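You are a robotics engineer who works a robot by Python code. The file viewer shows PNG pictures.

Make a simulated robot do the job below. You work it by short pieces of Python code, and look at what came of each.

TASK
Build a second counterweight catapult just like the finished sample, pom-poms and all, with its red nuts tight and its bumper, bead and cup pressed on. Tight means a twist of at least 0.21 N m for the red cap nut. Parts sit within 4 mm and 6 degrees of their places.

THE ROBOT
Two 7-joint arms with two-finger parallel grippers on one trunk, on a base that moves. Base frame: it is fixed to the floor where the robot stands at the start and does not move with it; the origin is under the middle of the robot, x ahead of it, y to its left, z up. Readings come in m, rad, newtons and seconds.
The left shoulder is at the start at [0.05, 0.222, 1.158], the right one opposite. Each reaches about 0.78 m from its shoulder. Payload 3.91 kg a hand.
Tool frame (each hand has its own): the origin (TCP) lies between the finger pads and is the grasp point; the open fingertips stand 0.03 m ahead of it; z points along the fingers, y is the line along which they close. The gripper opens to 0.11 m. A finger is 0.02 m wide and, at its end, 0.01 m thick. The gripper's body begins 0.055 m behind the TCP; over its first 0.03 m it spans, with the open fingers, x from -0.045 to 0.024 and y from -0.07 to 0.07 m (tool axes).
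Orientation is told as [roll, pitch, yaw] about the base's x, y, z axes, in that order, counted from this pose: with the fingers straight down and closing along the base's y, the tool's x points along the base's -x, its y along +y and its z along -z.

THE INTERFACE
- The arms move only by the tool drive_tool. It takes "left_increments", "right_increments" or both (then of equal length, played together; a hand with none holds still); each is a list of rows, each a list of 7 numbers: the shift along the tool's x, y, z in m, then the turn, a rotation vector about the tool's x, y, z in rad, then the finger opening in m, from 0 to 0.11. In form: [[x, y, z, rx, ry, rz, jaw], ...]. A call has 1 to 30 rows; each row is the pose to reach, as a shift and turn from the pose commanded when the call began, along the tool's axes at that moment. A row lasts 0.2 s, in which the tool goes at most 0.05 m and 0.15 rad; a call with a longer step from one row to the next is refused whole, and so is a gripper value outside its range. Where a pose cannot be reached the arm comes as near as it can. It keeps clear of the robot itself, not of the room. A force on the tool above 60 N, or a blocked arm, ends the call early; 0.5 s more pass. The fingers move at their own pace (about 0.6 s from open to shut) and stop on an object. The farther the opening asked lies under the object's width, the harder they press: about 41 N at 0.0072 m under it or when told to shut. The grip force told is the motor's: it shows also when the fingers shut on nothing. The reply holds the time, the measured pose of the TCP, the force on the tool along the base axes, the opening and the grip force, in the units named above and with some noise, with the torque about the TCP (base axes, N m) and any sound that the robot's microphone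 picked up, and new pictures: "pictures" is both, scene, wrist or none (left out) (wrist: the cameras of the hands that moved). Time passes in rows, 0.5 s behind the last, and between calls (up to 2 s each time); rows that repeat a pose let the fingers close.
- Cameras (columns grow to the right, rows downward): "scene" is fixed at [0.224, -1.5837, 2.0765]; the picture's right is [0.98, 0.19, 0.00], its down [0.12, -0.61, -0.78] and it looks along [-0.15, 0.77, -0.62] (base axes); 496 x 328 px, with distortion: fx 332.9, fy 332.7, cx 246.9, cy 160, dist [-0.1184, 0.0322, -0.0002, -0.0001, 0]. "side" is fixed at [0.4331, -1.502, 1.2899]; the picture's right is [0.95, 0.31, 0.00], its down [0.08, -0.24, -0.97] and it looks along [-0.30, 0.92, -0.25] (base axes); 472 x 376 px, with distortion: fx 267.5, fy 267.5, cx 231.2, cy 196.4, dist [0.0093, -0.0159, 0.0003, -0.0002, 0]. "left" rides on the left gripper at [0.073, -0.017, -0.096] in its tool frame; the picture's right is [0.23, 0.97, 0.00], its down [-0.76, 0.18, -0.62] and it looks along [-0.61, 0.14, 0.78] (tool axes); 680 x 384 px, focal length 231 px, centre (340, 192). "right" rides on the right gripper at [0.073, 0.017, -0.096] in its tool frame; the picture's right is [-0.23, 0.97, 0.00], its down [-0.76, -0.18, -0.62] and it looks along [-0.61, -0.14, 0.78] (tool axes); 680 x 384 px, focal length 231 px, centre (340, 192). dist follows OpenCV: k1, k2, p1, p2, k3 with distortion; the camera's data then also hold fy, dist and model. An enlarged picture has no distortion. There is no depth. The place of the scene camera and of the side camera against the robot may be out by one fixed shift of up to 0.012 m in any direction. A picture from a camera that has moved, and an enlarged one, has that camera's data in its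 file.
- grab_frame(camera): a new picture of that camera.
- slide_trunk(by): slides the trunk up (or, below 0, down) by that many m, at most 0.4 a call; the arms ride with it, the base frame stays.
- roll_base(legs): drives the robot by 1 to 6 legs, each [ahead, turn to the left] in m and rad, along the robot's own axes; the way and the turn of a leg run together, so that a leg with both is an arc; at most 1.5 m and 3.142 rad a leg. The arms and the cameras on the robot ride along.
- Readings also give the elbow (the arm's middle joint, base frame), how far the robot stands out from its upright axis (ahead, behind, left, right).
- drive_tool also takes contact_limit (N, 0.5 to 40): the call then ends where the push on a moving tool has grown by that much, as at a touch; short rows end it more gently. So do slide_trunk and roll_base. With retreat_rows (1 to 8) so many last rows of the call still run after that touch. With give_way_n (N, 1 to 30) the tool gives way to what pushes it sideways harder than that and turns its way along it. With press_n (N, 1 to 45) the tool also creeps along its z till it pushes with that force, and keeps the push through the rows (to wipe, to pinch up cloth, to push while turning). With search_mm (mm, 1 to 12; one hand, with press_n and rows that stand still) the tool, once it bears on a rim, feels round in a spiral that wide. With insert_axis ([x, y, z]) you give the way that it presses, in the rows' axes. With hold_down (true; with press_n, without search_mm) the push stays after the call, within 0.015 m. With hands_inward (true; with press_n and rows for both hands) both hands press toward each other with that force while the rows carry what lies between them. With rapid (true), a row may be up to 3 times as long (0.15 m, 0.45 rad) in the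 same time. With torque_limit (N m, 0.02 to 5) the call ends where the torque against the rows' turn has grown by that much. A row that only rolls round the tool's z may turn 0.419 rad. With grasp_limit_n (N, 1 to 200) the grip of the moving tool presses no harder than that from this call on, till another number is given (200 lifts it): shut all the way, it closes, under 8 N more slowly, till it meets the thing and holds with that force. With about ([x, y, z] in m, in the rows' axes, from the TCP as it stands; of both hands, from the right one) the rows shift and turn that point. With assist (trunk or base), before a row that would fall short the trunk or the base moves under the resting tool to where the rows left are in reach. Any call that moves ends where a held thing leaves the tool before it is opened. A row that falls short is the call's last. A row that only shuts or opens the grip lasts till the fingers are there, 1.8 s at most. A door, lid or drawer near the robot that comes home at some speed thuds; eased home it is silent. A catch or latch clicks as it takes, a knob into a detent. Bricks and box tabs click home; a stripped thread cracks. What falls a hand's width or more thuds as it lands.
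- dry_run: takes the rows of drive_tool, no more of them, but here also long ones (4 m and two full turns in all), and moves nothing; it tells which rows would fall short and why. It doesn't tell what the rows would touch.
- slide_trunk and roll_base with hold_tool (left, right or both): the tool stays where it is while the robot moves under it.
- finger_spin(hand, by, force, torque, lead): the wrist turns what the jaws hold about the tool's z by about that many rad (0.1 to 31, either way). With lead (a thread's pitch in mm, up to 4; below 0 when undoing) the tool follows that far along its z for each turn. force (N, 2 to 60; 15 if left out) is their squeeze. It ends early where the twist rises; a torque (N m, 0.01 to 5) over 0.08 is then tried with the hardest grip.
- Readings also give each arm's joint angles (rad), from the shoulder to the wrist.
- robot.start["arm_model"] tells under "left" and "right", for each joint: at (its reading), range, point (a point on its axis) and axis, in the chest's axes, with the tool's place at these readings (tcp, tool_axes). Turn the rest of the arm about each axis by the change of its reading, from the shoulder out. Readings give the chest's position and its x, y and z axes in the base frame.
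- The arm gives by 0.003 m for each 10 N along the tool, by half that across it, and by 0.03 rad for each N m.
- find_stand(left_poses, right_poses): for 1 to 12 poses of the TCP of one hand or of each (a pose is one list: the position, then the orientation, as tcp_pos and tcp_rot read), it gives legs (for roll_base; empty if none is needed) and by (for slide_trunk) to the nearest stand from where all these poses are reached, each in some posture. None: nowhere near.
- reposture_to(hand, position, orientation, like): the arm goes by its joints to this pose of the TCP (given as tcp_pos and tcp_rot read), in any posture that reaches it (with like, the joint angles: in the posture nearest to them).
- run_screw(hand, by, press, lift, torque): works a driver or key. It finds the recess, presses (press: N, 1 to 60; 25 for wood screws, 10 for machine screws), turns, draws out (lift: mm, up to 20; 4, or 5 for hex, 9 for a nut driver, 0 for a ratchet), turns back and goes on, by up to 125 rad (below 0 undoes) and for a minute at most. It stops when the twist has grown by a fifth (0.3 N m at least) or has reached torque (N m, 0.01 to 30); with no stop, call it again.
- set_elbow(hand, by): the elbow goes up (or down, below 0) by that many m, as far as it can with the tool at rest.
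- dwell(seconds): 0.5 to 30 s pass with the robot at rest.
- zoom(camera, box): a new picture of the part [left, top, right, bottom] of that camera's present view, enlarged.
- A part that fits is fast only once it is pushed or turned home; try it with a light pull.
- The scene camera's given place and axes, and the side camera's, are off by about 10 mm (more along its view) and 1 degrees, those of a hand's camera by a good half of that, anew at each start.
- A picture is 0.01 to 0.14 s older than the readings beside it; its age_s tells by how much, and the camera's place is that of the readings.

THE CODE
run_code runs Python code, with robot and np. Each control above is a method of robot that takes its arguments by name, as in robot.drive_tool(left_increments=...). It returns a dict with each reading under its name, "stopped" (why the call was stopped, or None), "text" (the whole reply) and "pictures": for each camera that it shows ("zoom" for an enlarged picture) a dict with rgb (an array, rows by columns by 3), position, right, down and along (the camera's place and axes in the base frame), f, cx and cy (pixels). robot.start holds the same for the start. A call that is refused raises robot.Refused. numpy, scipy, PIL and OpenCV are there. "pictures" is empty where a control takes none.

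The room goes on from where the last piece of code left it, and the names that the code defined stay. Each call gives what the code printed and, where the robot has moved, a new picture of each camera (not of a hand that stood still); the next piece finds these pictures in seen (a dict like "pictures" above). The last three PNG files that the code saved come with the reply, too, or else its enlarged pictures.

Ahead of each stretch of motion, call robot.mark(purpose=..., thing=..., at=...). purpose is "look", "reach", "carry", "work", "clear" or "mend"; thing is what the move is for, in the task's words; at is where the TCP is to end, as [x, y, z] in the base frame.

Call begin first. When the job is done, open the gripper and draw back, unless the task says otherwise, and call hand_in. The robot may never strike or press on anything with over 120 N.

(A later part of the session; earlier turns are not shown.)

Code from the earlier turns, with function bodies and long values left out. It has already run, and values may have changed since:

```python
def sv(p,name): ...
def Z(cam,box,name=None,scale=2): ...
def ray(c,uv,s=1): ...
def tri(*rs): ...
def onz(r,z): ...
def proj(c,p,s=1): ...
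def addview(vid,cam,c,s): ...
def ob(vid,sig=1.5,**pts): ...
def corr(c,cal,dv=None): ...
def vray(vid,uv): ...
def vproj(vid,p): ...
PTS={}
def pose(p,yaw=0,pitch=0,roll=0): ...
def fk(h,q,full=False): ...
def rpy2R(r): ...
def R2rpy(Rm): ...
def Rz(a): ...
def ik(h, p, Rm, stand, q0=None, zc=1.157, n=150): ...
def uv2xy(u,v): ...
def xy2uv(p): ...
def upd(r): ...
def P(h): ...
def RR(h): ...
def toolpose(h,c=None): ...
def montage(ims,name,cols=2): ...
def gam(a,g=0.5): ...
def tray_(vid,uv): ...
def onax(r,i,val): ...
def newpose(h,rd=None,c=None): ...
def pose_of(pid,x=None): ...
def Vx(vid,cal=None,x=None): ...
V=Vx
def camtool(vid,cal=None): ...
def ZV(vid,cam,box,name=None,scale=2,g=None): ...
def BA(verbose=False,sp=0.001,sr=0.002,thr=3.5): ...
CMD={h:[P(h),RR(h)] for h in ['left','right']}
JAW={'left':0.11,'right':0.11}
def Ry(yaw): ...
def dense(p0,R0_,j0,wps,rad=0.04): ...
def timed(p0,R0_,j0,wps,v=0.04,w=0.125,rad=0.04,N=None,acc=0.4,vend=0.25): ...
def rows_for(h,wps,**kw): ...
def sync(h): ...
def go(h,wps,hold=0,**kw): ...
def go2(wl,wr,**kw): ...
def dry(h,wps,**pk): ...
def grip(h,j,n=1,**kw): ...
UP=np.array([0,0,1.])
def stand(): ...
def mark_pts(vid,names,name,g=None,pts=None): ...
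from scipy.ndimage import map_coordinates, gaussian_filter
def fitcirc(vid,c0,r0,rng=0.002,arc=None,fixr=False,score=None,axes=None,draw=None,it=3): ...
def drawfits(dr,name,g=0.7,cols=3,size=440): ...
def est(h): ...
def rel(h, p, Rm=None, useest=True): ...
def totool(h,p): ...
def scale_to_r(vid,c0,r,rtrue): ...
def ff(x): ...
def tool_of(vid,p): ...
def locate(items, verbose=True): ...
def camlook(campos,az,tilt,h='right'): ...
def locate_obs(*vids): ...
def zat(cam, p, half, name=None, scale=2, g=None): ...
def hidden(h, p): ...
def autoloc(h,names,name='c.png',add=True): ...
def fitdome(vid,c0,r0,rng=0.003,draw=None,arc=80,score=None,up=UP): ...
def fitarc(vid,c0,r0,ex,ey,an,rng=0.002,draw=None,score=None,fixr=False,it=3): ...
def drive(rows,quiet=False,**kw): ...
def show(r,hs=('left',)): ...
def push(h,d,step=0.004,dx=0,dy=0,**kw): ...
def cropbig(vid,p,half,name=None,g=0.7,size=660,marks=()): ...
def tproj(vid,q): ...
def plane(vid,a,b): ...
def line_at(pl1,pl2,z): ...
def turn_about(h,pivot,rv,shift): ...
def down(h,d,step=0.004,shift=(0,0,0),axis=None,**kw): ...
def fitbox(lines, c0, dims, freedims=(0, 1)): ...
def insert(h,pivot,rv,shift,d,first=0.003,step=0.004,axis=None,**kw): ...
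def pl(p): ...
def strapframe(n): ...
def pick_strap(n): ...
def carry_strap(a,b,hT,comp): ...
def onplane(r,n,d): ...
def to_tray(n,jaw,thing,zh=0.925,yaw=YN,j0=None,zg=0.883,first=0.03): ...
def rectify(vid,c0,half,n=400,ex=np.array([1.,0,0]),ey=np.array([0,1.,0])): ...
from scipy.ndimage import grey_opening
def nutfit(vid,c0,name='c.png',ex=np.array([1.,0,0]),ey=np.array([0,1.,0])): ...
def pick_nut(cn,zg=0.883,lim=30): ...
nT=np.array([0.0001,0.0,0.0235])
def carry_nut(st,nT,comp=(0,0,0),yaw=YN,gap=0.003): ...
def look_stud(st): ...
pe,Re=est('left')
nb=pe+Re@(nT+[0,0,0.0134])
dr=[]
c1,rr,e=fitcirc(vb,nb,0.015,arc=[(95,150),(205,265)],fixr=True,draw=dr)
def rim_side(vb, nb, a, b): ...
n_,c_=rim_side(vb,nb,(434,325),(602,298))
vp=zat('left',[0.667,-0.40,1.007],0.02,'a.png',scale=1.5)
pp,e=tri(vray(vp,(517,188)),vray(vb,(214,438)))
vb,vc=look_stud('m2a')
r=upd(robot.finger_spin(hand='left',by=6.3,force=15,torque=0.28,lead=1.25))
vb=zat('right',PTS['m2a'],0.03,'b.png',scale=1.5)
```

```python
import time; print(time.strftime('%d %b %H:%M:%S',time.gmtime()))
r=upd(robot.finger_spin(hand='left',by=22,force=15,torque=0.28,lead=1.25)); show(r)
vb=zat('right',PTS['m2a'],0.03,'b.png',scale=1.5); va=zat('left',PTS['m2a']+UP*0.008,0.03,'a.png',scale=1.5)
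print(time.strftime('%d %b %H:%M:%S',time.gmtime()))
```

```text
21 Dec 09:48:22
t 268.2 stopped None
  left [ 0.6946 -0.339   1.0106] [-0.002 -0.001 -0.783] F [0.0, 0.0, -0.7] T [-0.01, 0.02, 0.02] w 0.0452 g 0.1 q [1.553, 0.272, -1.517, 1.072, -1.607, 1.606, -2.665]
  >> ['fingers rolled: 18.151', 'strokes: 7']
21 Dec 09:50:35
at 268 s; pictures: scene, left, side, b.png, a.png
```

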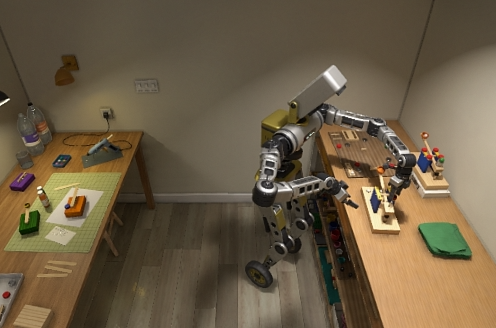

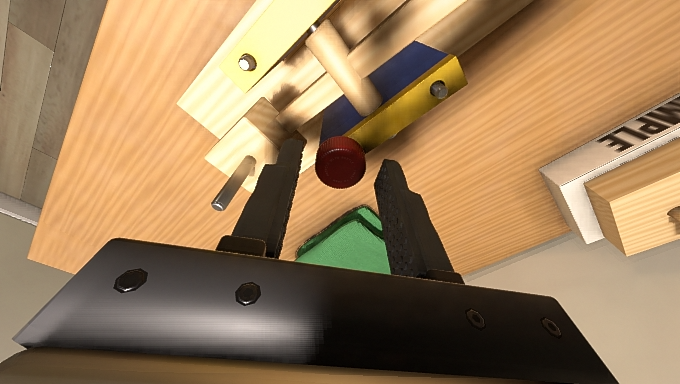

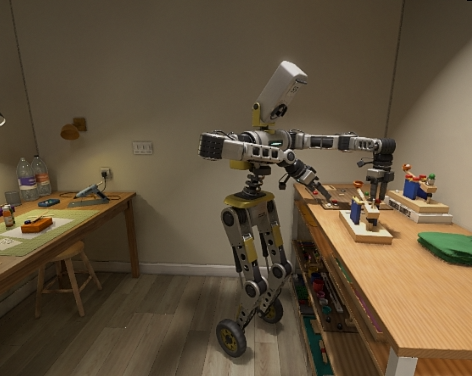

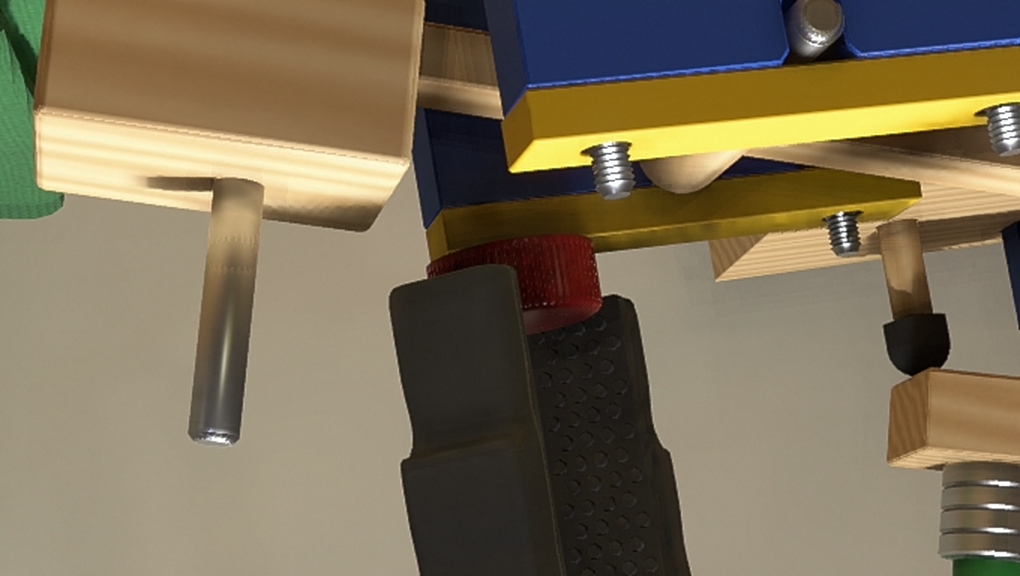

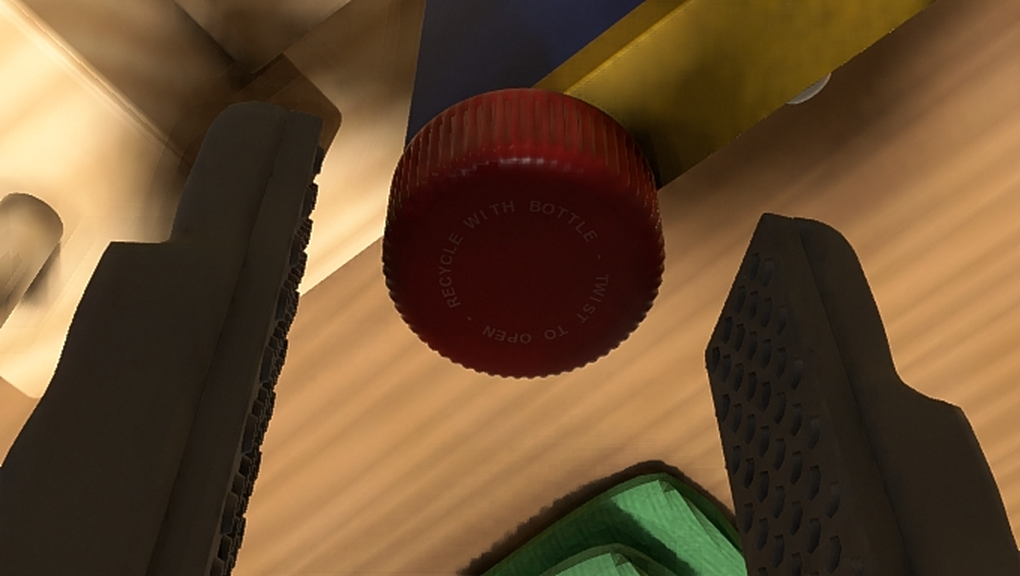

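```python
print(r['text']); print([k for k in r if k not in('text','pictures')])
```

```text
time_s: 268.2
left_tcp_pos: [0.6946, -0.339, 1.0106]
left_tcp_rot: [-0.002, -0.001, -0.783]
left_wrist_force: [0.0, 0.0, -0.7]
left_mean force: [-0.06, 0.29, 0.13]
left_wrist_torque: [-0.01, 0.02, 0.02]
left_gripper_width: 0.0452
left_grip_force: 0.1
left_joint angles: [1.553, 0.272, -1.517, 1.072, -1.607, 1.606, -2.665]
left_elbow: [0.5875, -0.0715, 1.1894]
right_tcp_pos: [0.4554, -0.4429, 1.0366]
right_tcp_rot: [-0.005, -0.824, 0.529]
right_wrist_force: [-1.0, 0.6, 0.2]
right_mean force: [-0.1, -0.11, 0.09]
right_wrist_torque: [0.02, -0.02, 0.04]
right_gripper_width: 0.1078
right_grip_force: 0.0
right_joint angles: [1.789, 1.124, -1.932, 2.347, -1.915, 0.599, -2.745]
right_elbow: [0.1144, -0.6889, 1.2205]
trunk travel left (down, up): [-0.437, 0.045]
robot x, y, heading: [0.1534, -0.1711, -0.465]
stands out: [0.605, 0.293, 0.347, 0.545]
chest position: [0.1555, -0.1713, 1.1946]
chest axes: [[0.8945, -0.447, 0.0], [0.447, 0.8945, 0.0], [0.0, 0.0, 1.0]]
stops so far: 1
fingers rolled: 18.151
strokes: 7
['stopped', 'time_s', 'left_tcp_pos', 'left_tcp_rot', 'left_wrist_force', 'left_mean force', 'left_wrist_torque', 'left_gripper_width', 'left_grip_force', 'left_joint angles', 'left_elbow', 'right_tcp_pos', 'right_tcp_rot', 'right_wrist_force', 'right_mean force', 'right_wrist_torque', 'right_gripper_width', 'right_grip_force', 'right_joint angles', 'right_elbow', 'trunk travel left (down, up)', 'robot x, y, heading', 'stands out', 'chest position', 'chest axes', 'stops so far', 'fingers rolled', 'strokes']
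at 268 s; pictures: none, as the robot has not moved
```

```python
r=upd(robot.finger_spin(hand='left',by=6.3,force=15,torque=0.28,lead=1.25)); show(r); print(r['text'].split('stops so far')[1])
vb=zat('right',PTS['m2a'],0.03,'b.png',scale=1.5); va=zat('left',PTS['m2a']+UP*0.008,0.03,'a.png',scale=1.5)
```

```text
t 305.6 stopped the twist at the wrist rose to the torque asked for
  left [ 0.6944 -0.3395  1.0102] [-0.003 -0.002  0.683] F [0.3, -1.0, 0.5] T [0.0, 0.05, 0.01] w 0.0451 g 0.0 q [1.546, 0.271, -1.504, 1.075, -1.623, 1.611, -1.194]
  >> ['fingers rolled: 4.747', 'strokes: 4', 'stopped: the twist at the wrist rose to the torque asked for']
: 1
fingers rolled: 4.747
strokes: 4
stopped: the twist at the wrist rose to the torque asked for
at 306 s; pictures: scene, left, side, b.png, a.png
```

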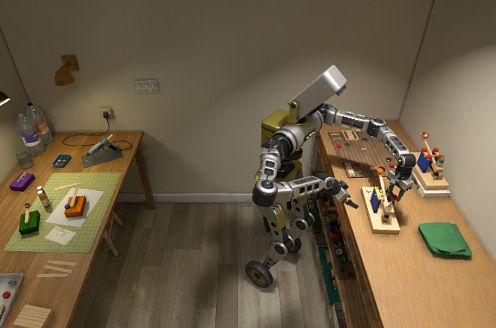

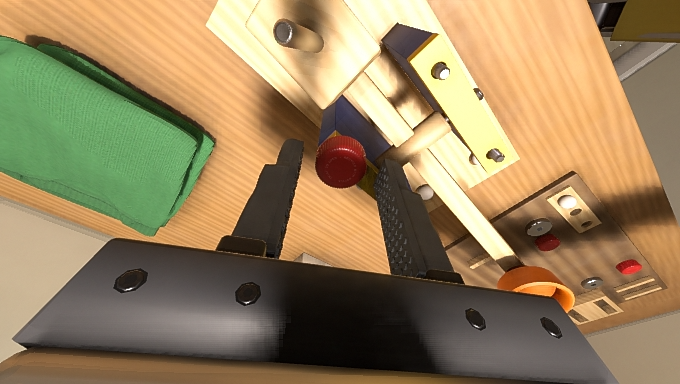

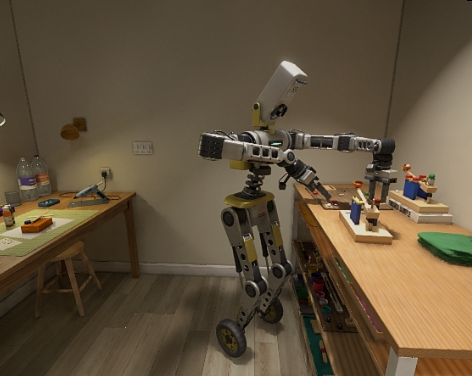

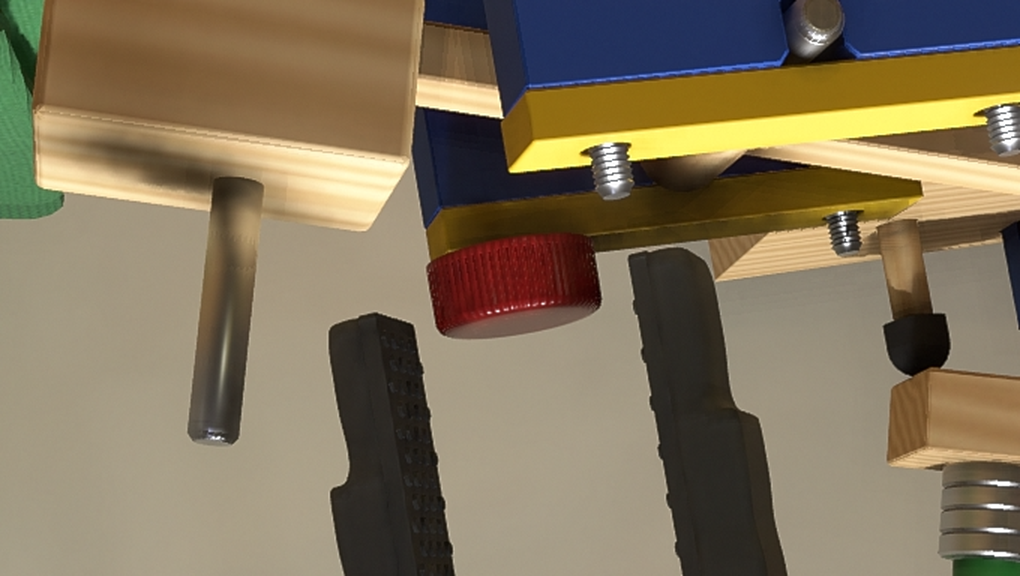

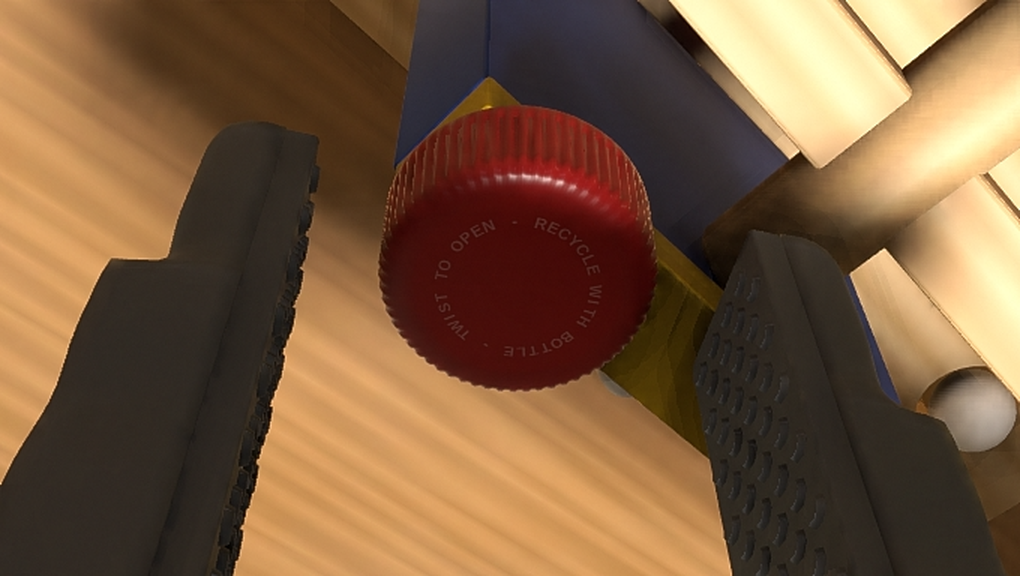

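```python
sync('left'); JAW['left']=0.045
def nutangle(vid,c0):
    im,X,Y=rectify(vid,c0,0.012,300); g=gaussian_filter(im[...,1],0.8); th=(g-grey_opening(g,size=(13,13)))/(gaussian_filter(im[...,0],6)+20)
    an=np.linspace(0,2*np.pi,720,endpoint=False); rs=np.linspace(0.0074,0.0093,12); k=299/0.024
    return np.array([map_coordinates(th,[149.5+k*q*np.sin(an),149.5+k*q*np.cos(an)],order=1) for q in rs])
def dang(a,b):
    a=a-a.mean(); b=b-b.mean(); c=np.fft.irfft((np.fft.rfft(a,axis=1)*np.conj(np.fft.rfft(b,axis=1))).sum(0),720); k=c.argmax(); return ((k*0.5+180)%360-180), round(c.max()/np.sqrt((a*a).sum()*(b*b).sum()),2)
c1,rr,e=nutfit(va,PTS['m2a']+UP*0.0068); print(c1,rr,e,totool('left',c1)*1e3); A0=nutangle(va,c1)
robot.mark(purpose='work',thing='red nut',at=P('left').tolist())
r=drive({'left':[[0,0,0,0,0,0,0.0]]},grasp_limit_n=200,pictures='none')
r=drive({'left':[[0,0,0,0,0,0.025*(i+1),0.0] for i in range(16)]},torque_limit=0.27,pictures='none')
va=zat('left',PTS['m2a']+UP*0.008,0.03,'a.png',scale=1.5); c2,rr,e=nutfit(va,c1); print('nut turned (deg, + is ccw)',dang(nutangle(va,c2),A0))
vb=zat('right',PTS['m2a'],0.03,'b.png',scale=1.5)
```

```text
[ 0.6942 -0.3401  0.9867] 0.008251985974288405 0.37263848664393734 [ 0.5544 -0.2701 23.462 ]
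t 306.5 stopped None
  left [ 0.6943 -0.3395  1.0102] [-0.005 -0.005  0.681] F [-1.1, -0.2, -0.8] T [0.03, 0.0, -0.01] w 0.0291 g 41.3 q [1.546, 0.271, -1.504, 1.075, -1.623, 1.611, -1.194]
  meas-cmd [-0.1  0.   0. ] [ 0.3 -3.6 -2. ] chest z 1.1946
t 307.6 stopped stopped in row 3 (left hand): the torque grew by the amount asked; the commanded pose is now the measured one
  left [ 0.6943 -0.3395  1.0102] [-0.003 -0.004  0.649] F [0.9, -1.8, -0.5] T [0.0, -0.04, -0.13] w 0.0291 g 40.5 q [1.546, 0.271, -1.504, 1.075, -1.623, 1.611, -1.229]
  meas-cmd [0. 0. 0.] [0. 0. 0.] chest z 1.1945
nut turned (deg, + is ccw) (np.float64(-2.0), np.float64(0.98))
at 308 s; pictures: scene, left, side, a.png, c.png, b.png
```

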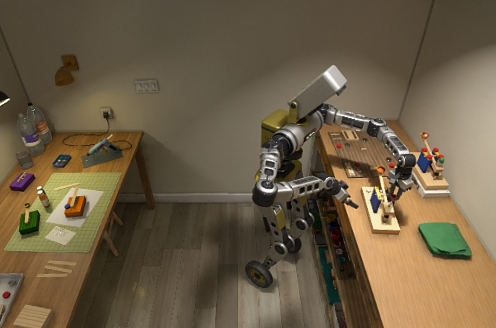

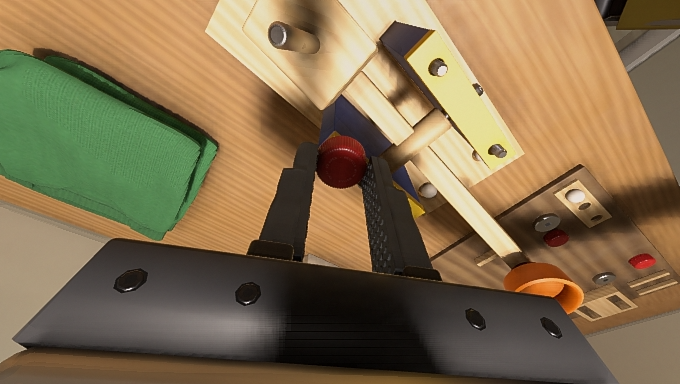

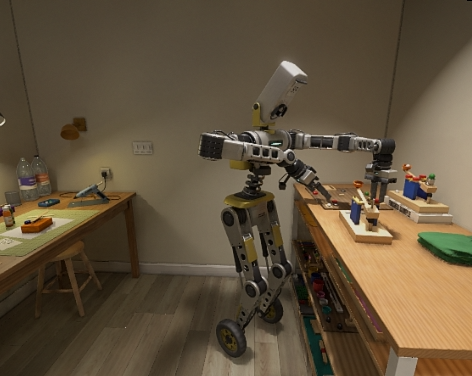

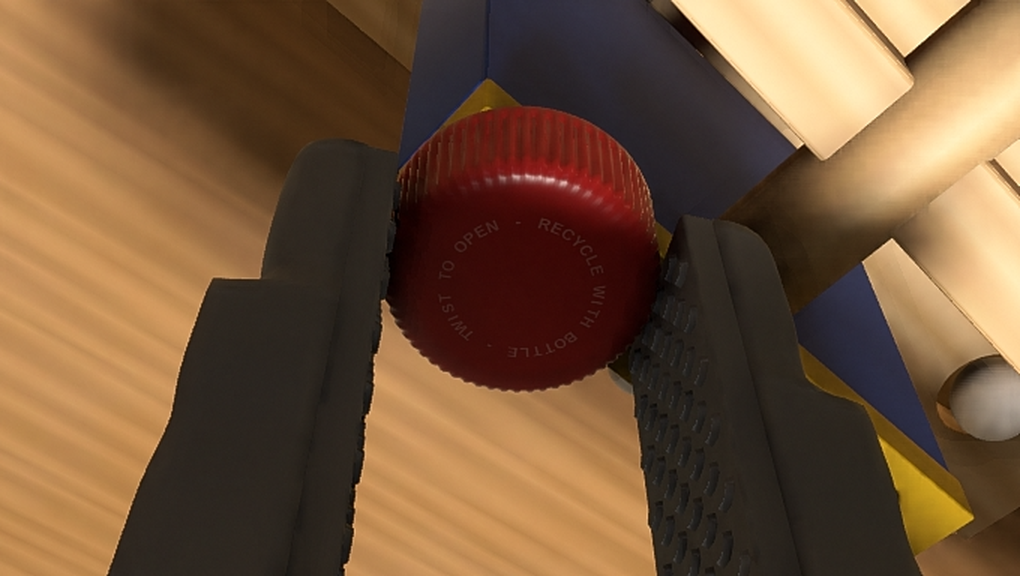

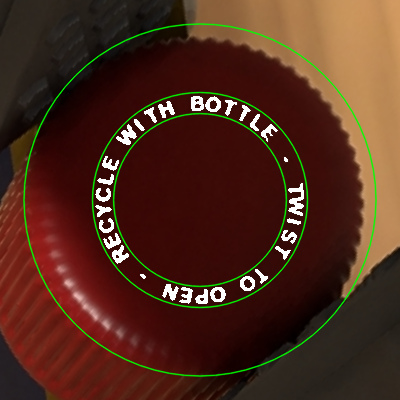

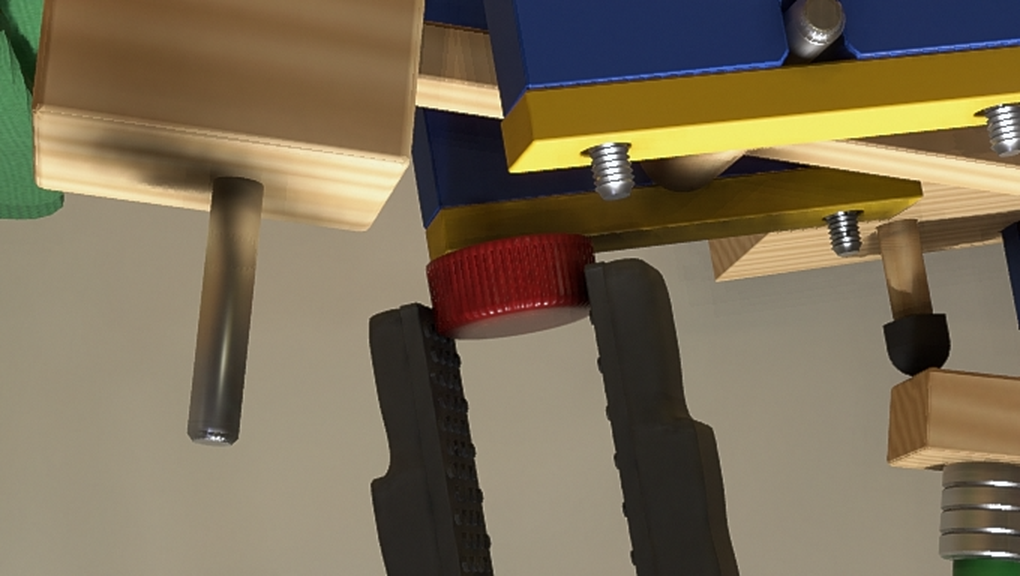

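```python
robot.mark(purpose='clear',thing='red nut',at=[0.697,-0.32,1.08])
r=grip('left',0.042,pictures='none',quiet=True)
p0=CMD['left'][0]
r=go('left',[(p0+UP*0.022,None,0.044),([0.698,-0.315,1.085],Ry(1.7),0.045)],rad=0.015,v=0.04,pictures='none')
vb,vc=look_stud('m2b')
```

```text
t 310.9 stopped None
  left [ 0.6974 -0.3157  1.0856] [ 0.002 -0.004  1.707] F [-0.2, 0.4, 0.3] T [0.0, 0.0, -0.01] w 0.0442 g 0.1 q [1.665, 0.332, -1.449, 1.117, -1.555, 1.751, -0.178]
  meas-cmd [-0.6 -0.7  0.6] [3.7 2.5 7. ] chest z 1.1946
v145 {'m2a': (178, 327), 'm2b': (509, 287), 'm1a': (280, 230), 'm1b': (673, 187)}
v146 {'m2a': (375, 48), 'm2b': (282, 402), 'm1a': (774, 153), 'm1b': (615, 473)}
at 311 s; pictures: scene, left, side, b.png, c.png
```

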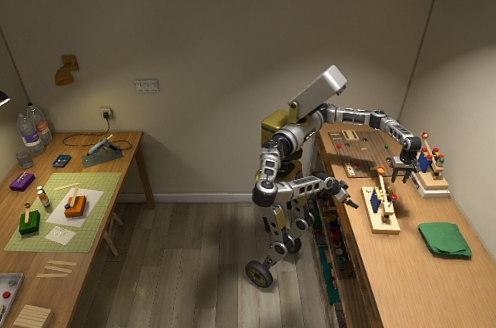

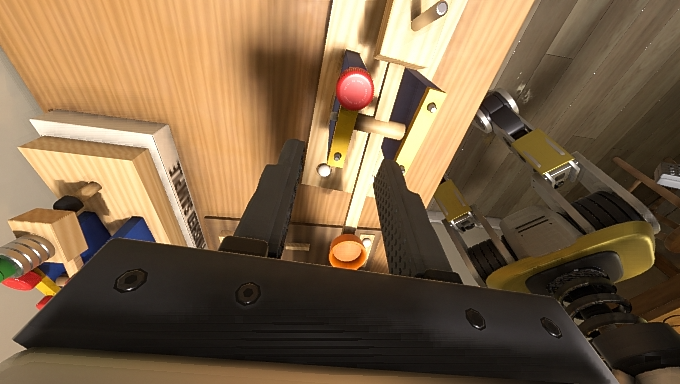

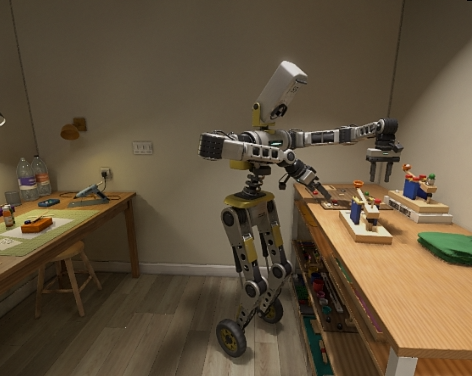

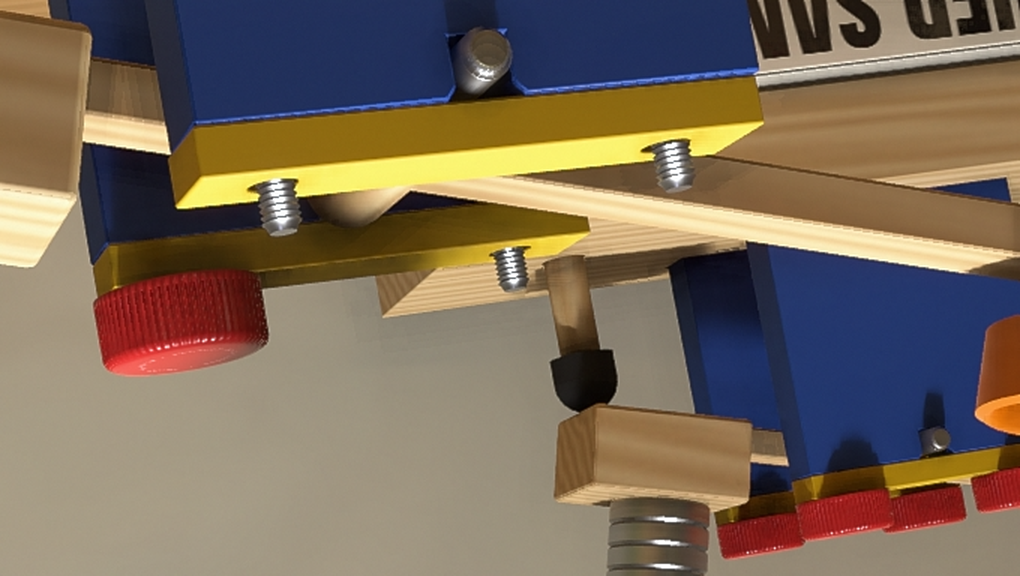

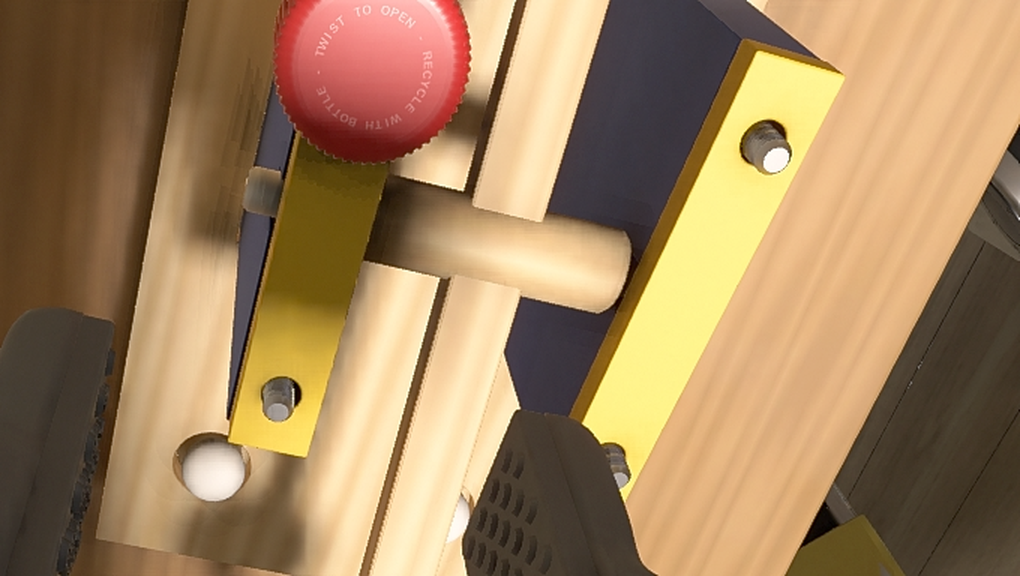

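```python
ob(vc,m1a=(776,159),m1b=(619,480)); locate_obs(vc)
q=onz(vray(vc,(278,412)),0.980); print('m2b',(q-PTS['m2b'])*1e3)
vn=zat('left',PTS['m2a']+UP*0.0067,0.025); c1,rr,e=nutfit(vn,PTS['m2a']+UP*0.0067,name=None); print('nut',(c1-PTS['m2a'])*1e3,rr,e,'span',np.linalg.norm((c1-q)[:2]))
for n,a,b in [('m2b',(278,412),(514,286)),('m1a',(776,159),(283,230)),('m1b',(619,480),(676,186))]:
    t,e=tri(vray(vc,a),vray(vb,b)); print(n,((t-PTS[n])*1e3).round(2),e)
PTS['m2b']=q; PTS['N2a']=c1
YN=2.1
g=PTS['n3']; p0=CMD['left'][0]
robot.mark(purpose='reach',thing='red nut',at=[g[0],g[1],0.883])
r=go('left',[([0.725,-0.12,1.092],Ry(YN),0.045),([g[0]-0.003,g[1]-0.012,0.995],None),([g[0],g[1],0.925],None)],rad=0.03,v=0.045,hold=1,vend=0.15,pictures='none')
v=zat('left',g,0.03,'a.png',scale=1.5); cn,rr,e=nutfit(v,g); print((cn-g)*1e3,rr,e,totool('left',cn))
```

```text
l71 est-read [ 0.7 -0.6 -0.7 -0.3 -0.2 -0.4] res px [ 1.2  0.5 -1.7 -1. ]
m2b [0.907 1.184 0.018]
nut [1.0845 0.4409 6.7   ] 0.008249351926926838 0.3713095416819412 span 0.06432470818397051
m2b [ 0.82  1.4  -0.23] [0.0001, 0.0001]
m1a [0.12 0.22 0.01] [0.0002, 0.0002]
m1b [-0.51  0.17 -0.01] [0.0001, 0.0001]
t 314.2 stopped None
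  left [0.7697 0.0767 0.9234] [0.007 0.    2.102] F [0.0, 0.3, 0.3] T [0.0, 0.0, -0.01] w 0.0442 g 0.0 q [1.328, 1.265, -1.525, 1.342, -1.593, 1.377, -0.497]
  meas-cmd [-0.7 -0.9 -1.6] [-3.5  6.   2. ] chest z 1.1968
[1.6654 0.8343 0.    ] 0.008307543800657591 0.3775969895505835 [-0.0003 -0.0033  0.0626]
at 314 s; pictures: scene, left, side, a.png, c.png
```

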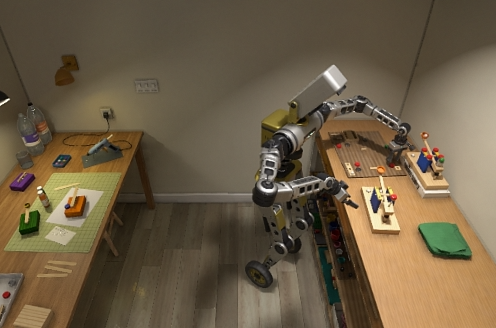

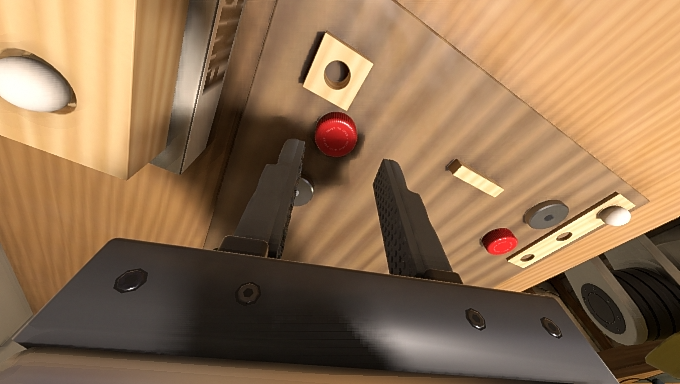

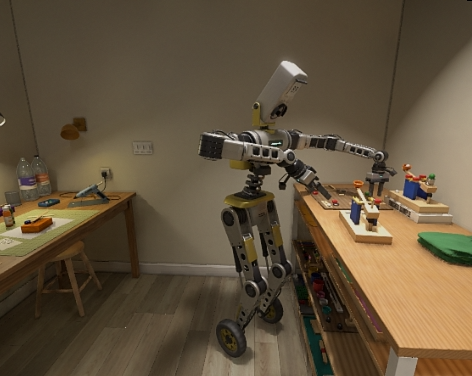

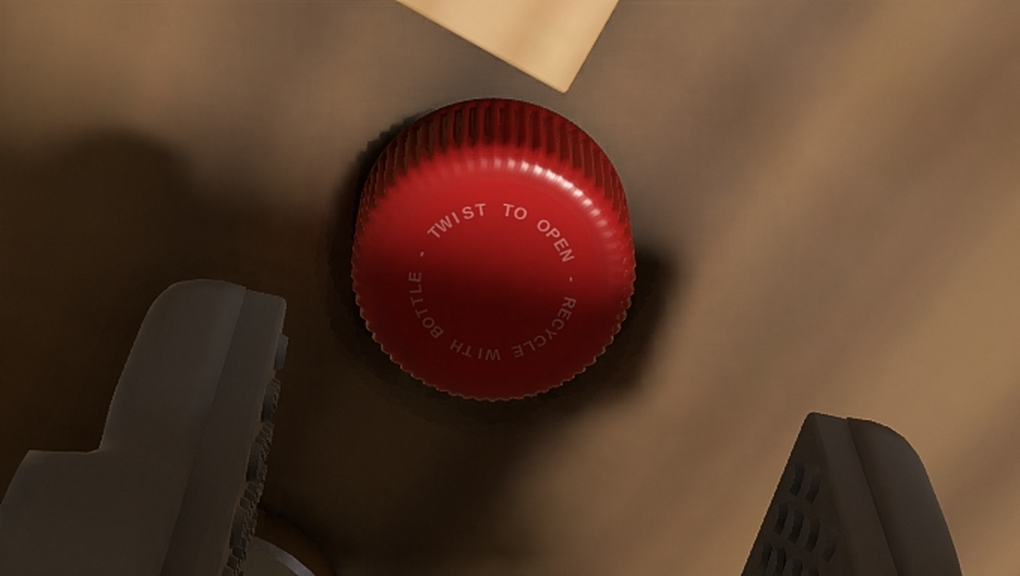

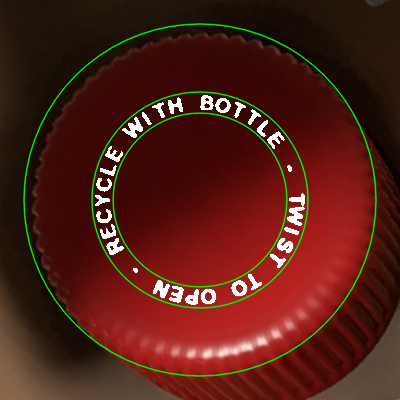

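```python
RING=0.00830
def nut_tool(v,c,name=None):
    c1,rr,e=nutfit(v,c,name=name); o=V(v)['position']; return c1,totool('left',o+(c1-o)*RING/rr),rr,e
def pick_nut(cn,zg=0.8825,lim=200):
    p,Q=rel('left',[cn[0],cn[1],zg],Ry(YN))
    r=go('left',[(p+UP*0.022,Q,0.042),(p,Q,0.040)],v=0.02,pictures='none')
    v=zat('left',cn,0.022); c1,t,rr,e=nut_tool(v,cn); print('open',(t*1e3).round(2),rr,e)
    dx=t[0]*0.9 if abs(t[0])>0.0005 else 0
    r=drive({'left':[[dx,0,0,0,0,0,0.036],[dx,0,0,0,0,0,0.0],[dx,0,0,0,0,0,0.0]]} if dx else {'left':[[0,0,0,0,0,0,0.]]},grasp_limit_n=lim,pictures='none')
    if r['left_gripper_width']>0.031: r=grip('left',0.0,pictures='none')
    v=zat('left',cn,0.022,'a.png',scale=1.5); c1,t,rr,e=nut_tool(v,c1); print('held',(t*1e3).round(2),rr,e)
    return t
nT=pick_nut(cn)
```

```text
t 315.5 stopped None
  left [0.769  0.0801 0.8827] [-0.006  0.003  2.103] F [-0.9, -0.1, 0.2] T [0.02, -0.03, 0.02] w 0.0409 g 0.0 q [1.244, 1.241, -1.546, 1.311, -1.604, 1.262, -0.501]
  meas-cmd [-3.7  0.8 -1.4] [-3.1 -0.7  5. ] chest z 1.1968
open [ 1.86 -2.75 21.74] 0.008318803030292803 0.3768479331751829
t 316.4 stopped None
  left [0.7685 0.0769 0.8839] [-0.006  0.003  2.103] F [0.5, 0.3, -0.7] T [-0.01, -0.02, 0.03] w 0.0286 g 41.4 q [1.246, 1.234, -1.545, 1.304, -1.606, 1.265, -0.501]
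  meas-cmd [-5.1 -1.  -0.2] [-3.1 -0.7  5. ] chest z 1.1968
held [-0.36 -5.74 20.21] 0.008529320961356699 0.9197081893520512
at 316 s; pictures: scene, left, side, a.png
```

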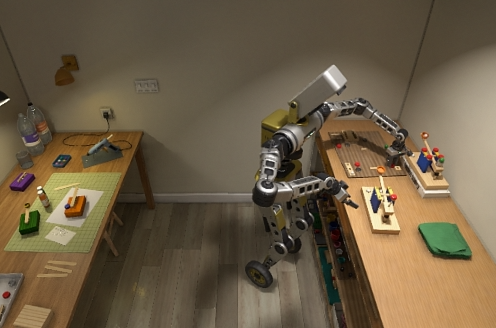

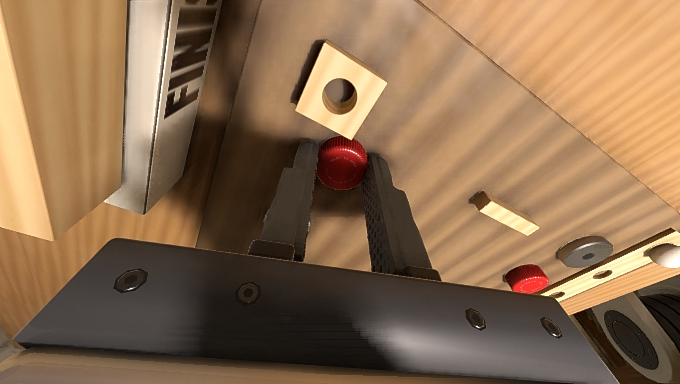

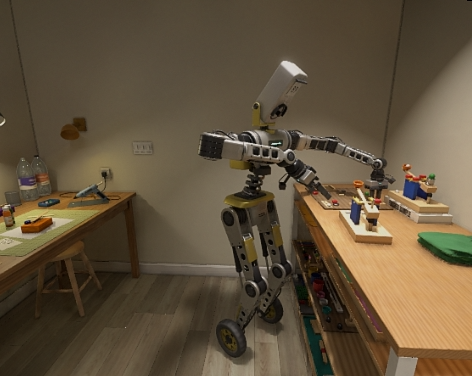

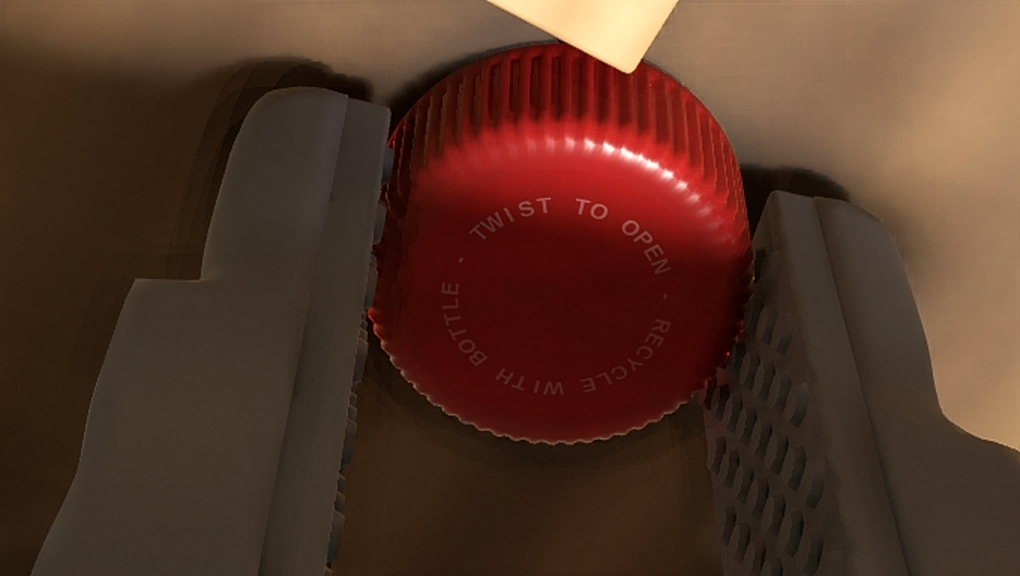

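```python
def held_nut():
    pe,Re=est('left'); g=pe+Re@[0,0,0.023]; v=zat('left',g,0.022); c1,t,rr,e=nut_tool(v,g); print('held',(t*1e3).round(2),rr,e); assert e<0.5; return t
nT=held_nut()
assert np.abs(nT[:2]).max()<0.001
r=carry_nut('m2b',nT,comp=(0.0015,0,0),yaw=YN)
vb,vc=look_stud('m2b')
```

```text
held [ 1.31 -0.11 21.43] 0.008419781032544774 0.37907602177807725
Traceback (most recent call last):
  File "code115", line 4, in <module>
    assert np.abs(nT[:2]).max()<0.001
           ^^^^^^^^^^^^^^^^^^^^^^^^^^
AssertionError
at 316 s; pictures: 694_zoom.png
```

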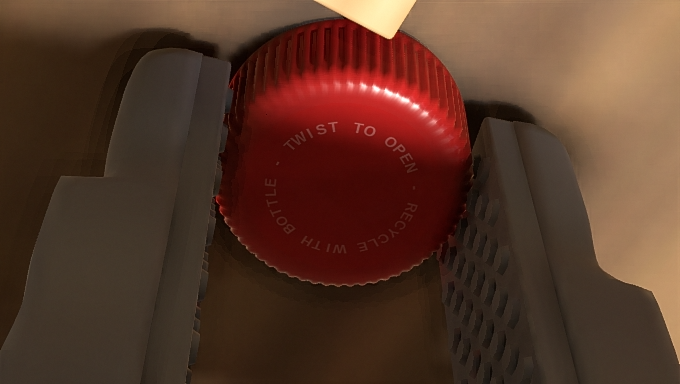

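```python
nT=np.array([0.0011,0.0,0.0217])
r=carry_nut('m2b',nT,comp=(0.0015,0,0),yaw=YN)
vb,vc=look_stud('m2b')
```

```text
t 319.9 stopped None
  left [ 0.6862 -0.2747  1.0172] [ 0.    -0.001  2.105] F [0.2, 0.2, -0.2] T [0.01, -0.03, 0.01] w 0.0286 g 40.9 q [1.529, 0.511, -1.471, 1.379, -1.621, 1.642, 0.29]
  meas-cmd [-1.1  1.5 -0.9] [0.9 0.5 5. ] chest z 1.1988
v152 {'m2a': (178, 327), 'm2b': (513, 287), 'm1a': (280, 230), 'm1b': (673, 187)}
v153 {'m2b': (240, 319), 'm1a': (790, 258), 'm1b': (500, 485)}
at 320 s; pictures: scene, left, side, b.png, c.png
```

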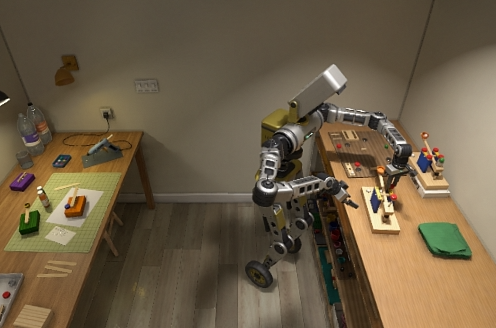

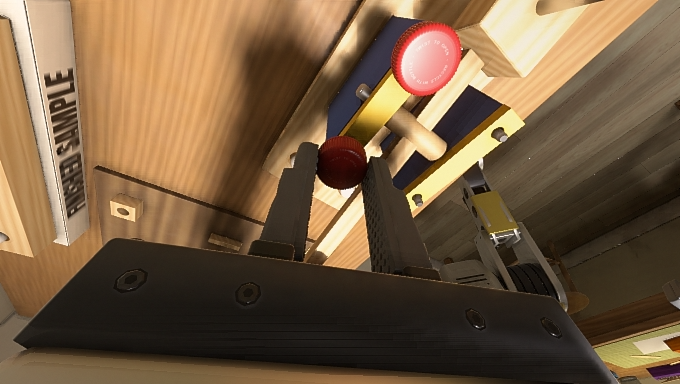

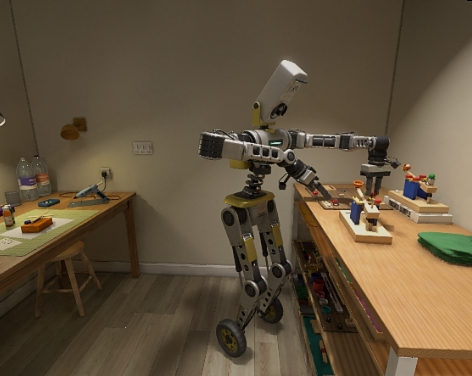

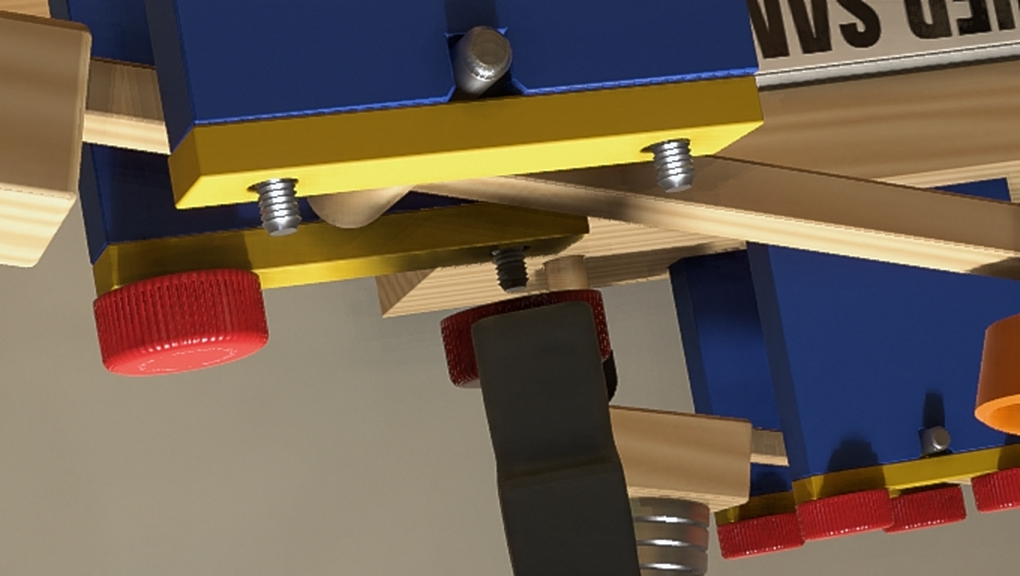

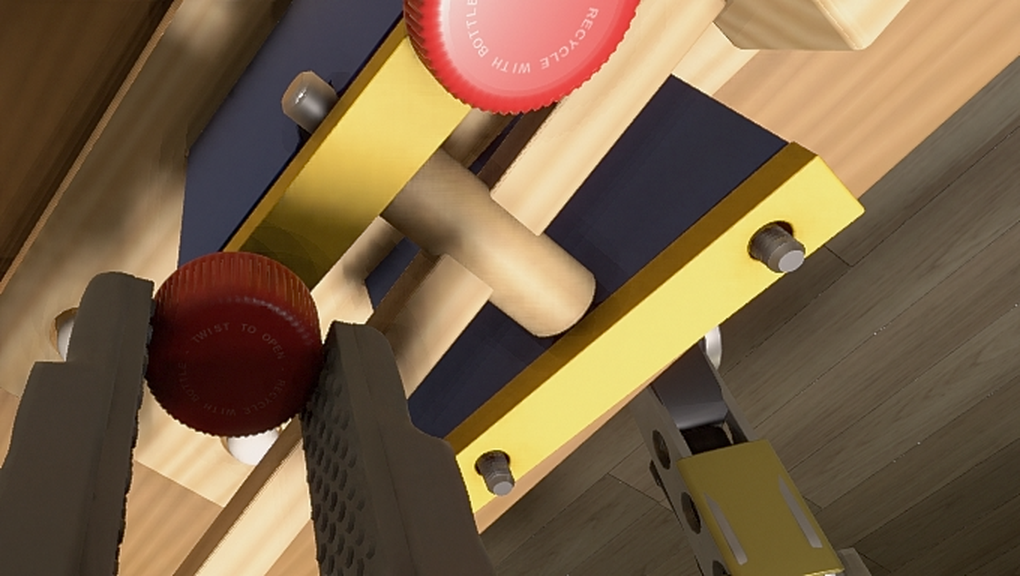

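```python
def loc_with_nuts(vc,obs,nuts):
    ob(vc,**obs); vs=[vc]
    for n in nuts:
        v=zat('left',PTS[n],0.022)
        if v is None: continue
        c1,rr,e=nutfit(v,PTS[n],name=None); print(n,((c1-PTS[n])*1e3).round(2),round(rr*1e3,3),round(e,2))
        if e<0.5: ob(v,sig=2,**{n:vproj(v,c1)}); vs.append(v)
    locate_obs(*vs)
def nut_off(st,vb,a,b,s):
    pe,Re=est('left'); nb=pe+Re@(nT+[0,0,0.0134]); print('left est',((nb-PTS[st])*1e3).round(2))
    n_,c_=rim_side(vb,nb,a,b); o,d=vray(vb,s); t=((PTS[st]-o)*[1,1,0])@d/(d[:2]@d[:2]); sp=o+d*t
    print('n',n_.round(2),'right says',round((c_-sp)@n_*1e3,2),'gap',round((c_-sp)[2]*1e3,2),'left says',round((nb-PTS[st])@n_*1e3,2))
    off=nb-PTS[st]; off=off+n_*0.7*((c_-sp)@n_-off@n_); print('off',(off*1e3).round(2)); return off*[1,1,0]
loc_with_nuts(vc,dict(m1a=(791,261),m1b=(503,488)),['N2a'])
off=nut_off('m2b',vb,(441,322),(603,298),(514,286))
```

```text
N2a [-0.74  0.39  0.  ] 8.205 0.37
l75 est-read [ 0.8 -0.3 -0.  -0.  -0.2 -1.4] res px [-1.   1.1 -1.7  0.   0.7 -0.4]
left est [1.28 1.21 2.1 ]
n [ 0.53 -0.85  0.  ] right says -0.56 gap 4.42 left says -0.36
off [1.21 1.33 2.1 ]
at 320 s; pictures: 703_zoom.png
```

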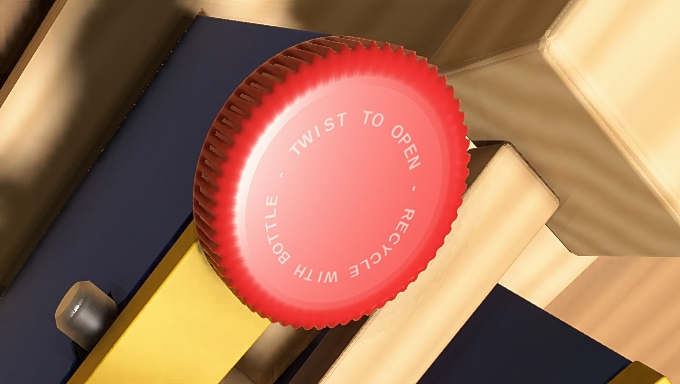

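```python
def set_nut(st,off,d=0.013):
    robot.mark(purpose='carry',thing='red nut',at=[*PTS[st][:2],1.012])
    r=insert('left',est('left')[0],[0,0,0],-off,d,first=0.0015,step=0.0015,contact_limit=3,pictures='none')
    return look_stud(st)
vb,vc=set_nut('m2b',off)
```

```text
t 321.7 stopped stopped in row 6 (left hand): the force on the tool changed by as much as was asked; the commanded pose now lies on the row's line, as far along as the tool got
  left [ 0.6849 -0.2778  1.0145] [ 0.    -0.001  2.105] F [0.2, 0.5, 0.6] T [0.0, 0.0, 0.01] w 0.0286 g 41.3 q [1.524, 0.503, -1.475, 1.374, -1.625, 1.635, 0.293]
  meas-cmd [-1.1 -0.3 -0.9] [0.9 0.5 5. ] chest z 1.1988
v155 {'m2a': (178, 327), 'm2b': (513, 287), 'm1a': (280, 230), 'm1b': (673, 187)}
v156 {'m2b': (241, 320), 'm1a': (789, 259), 'm1b': (503, 483)}
at 322 s; pictures: scene, left, side, b.png, c.png
```

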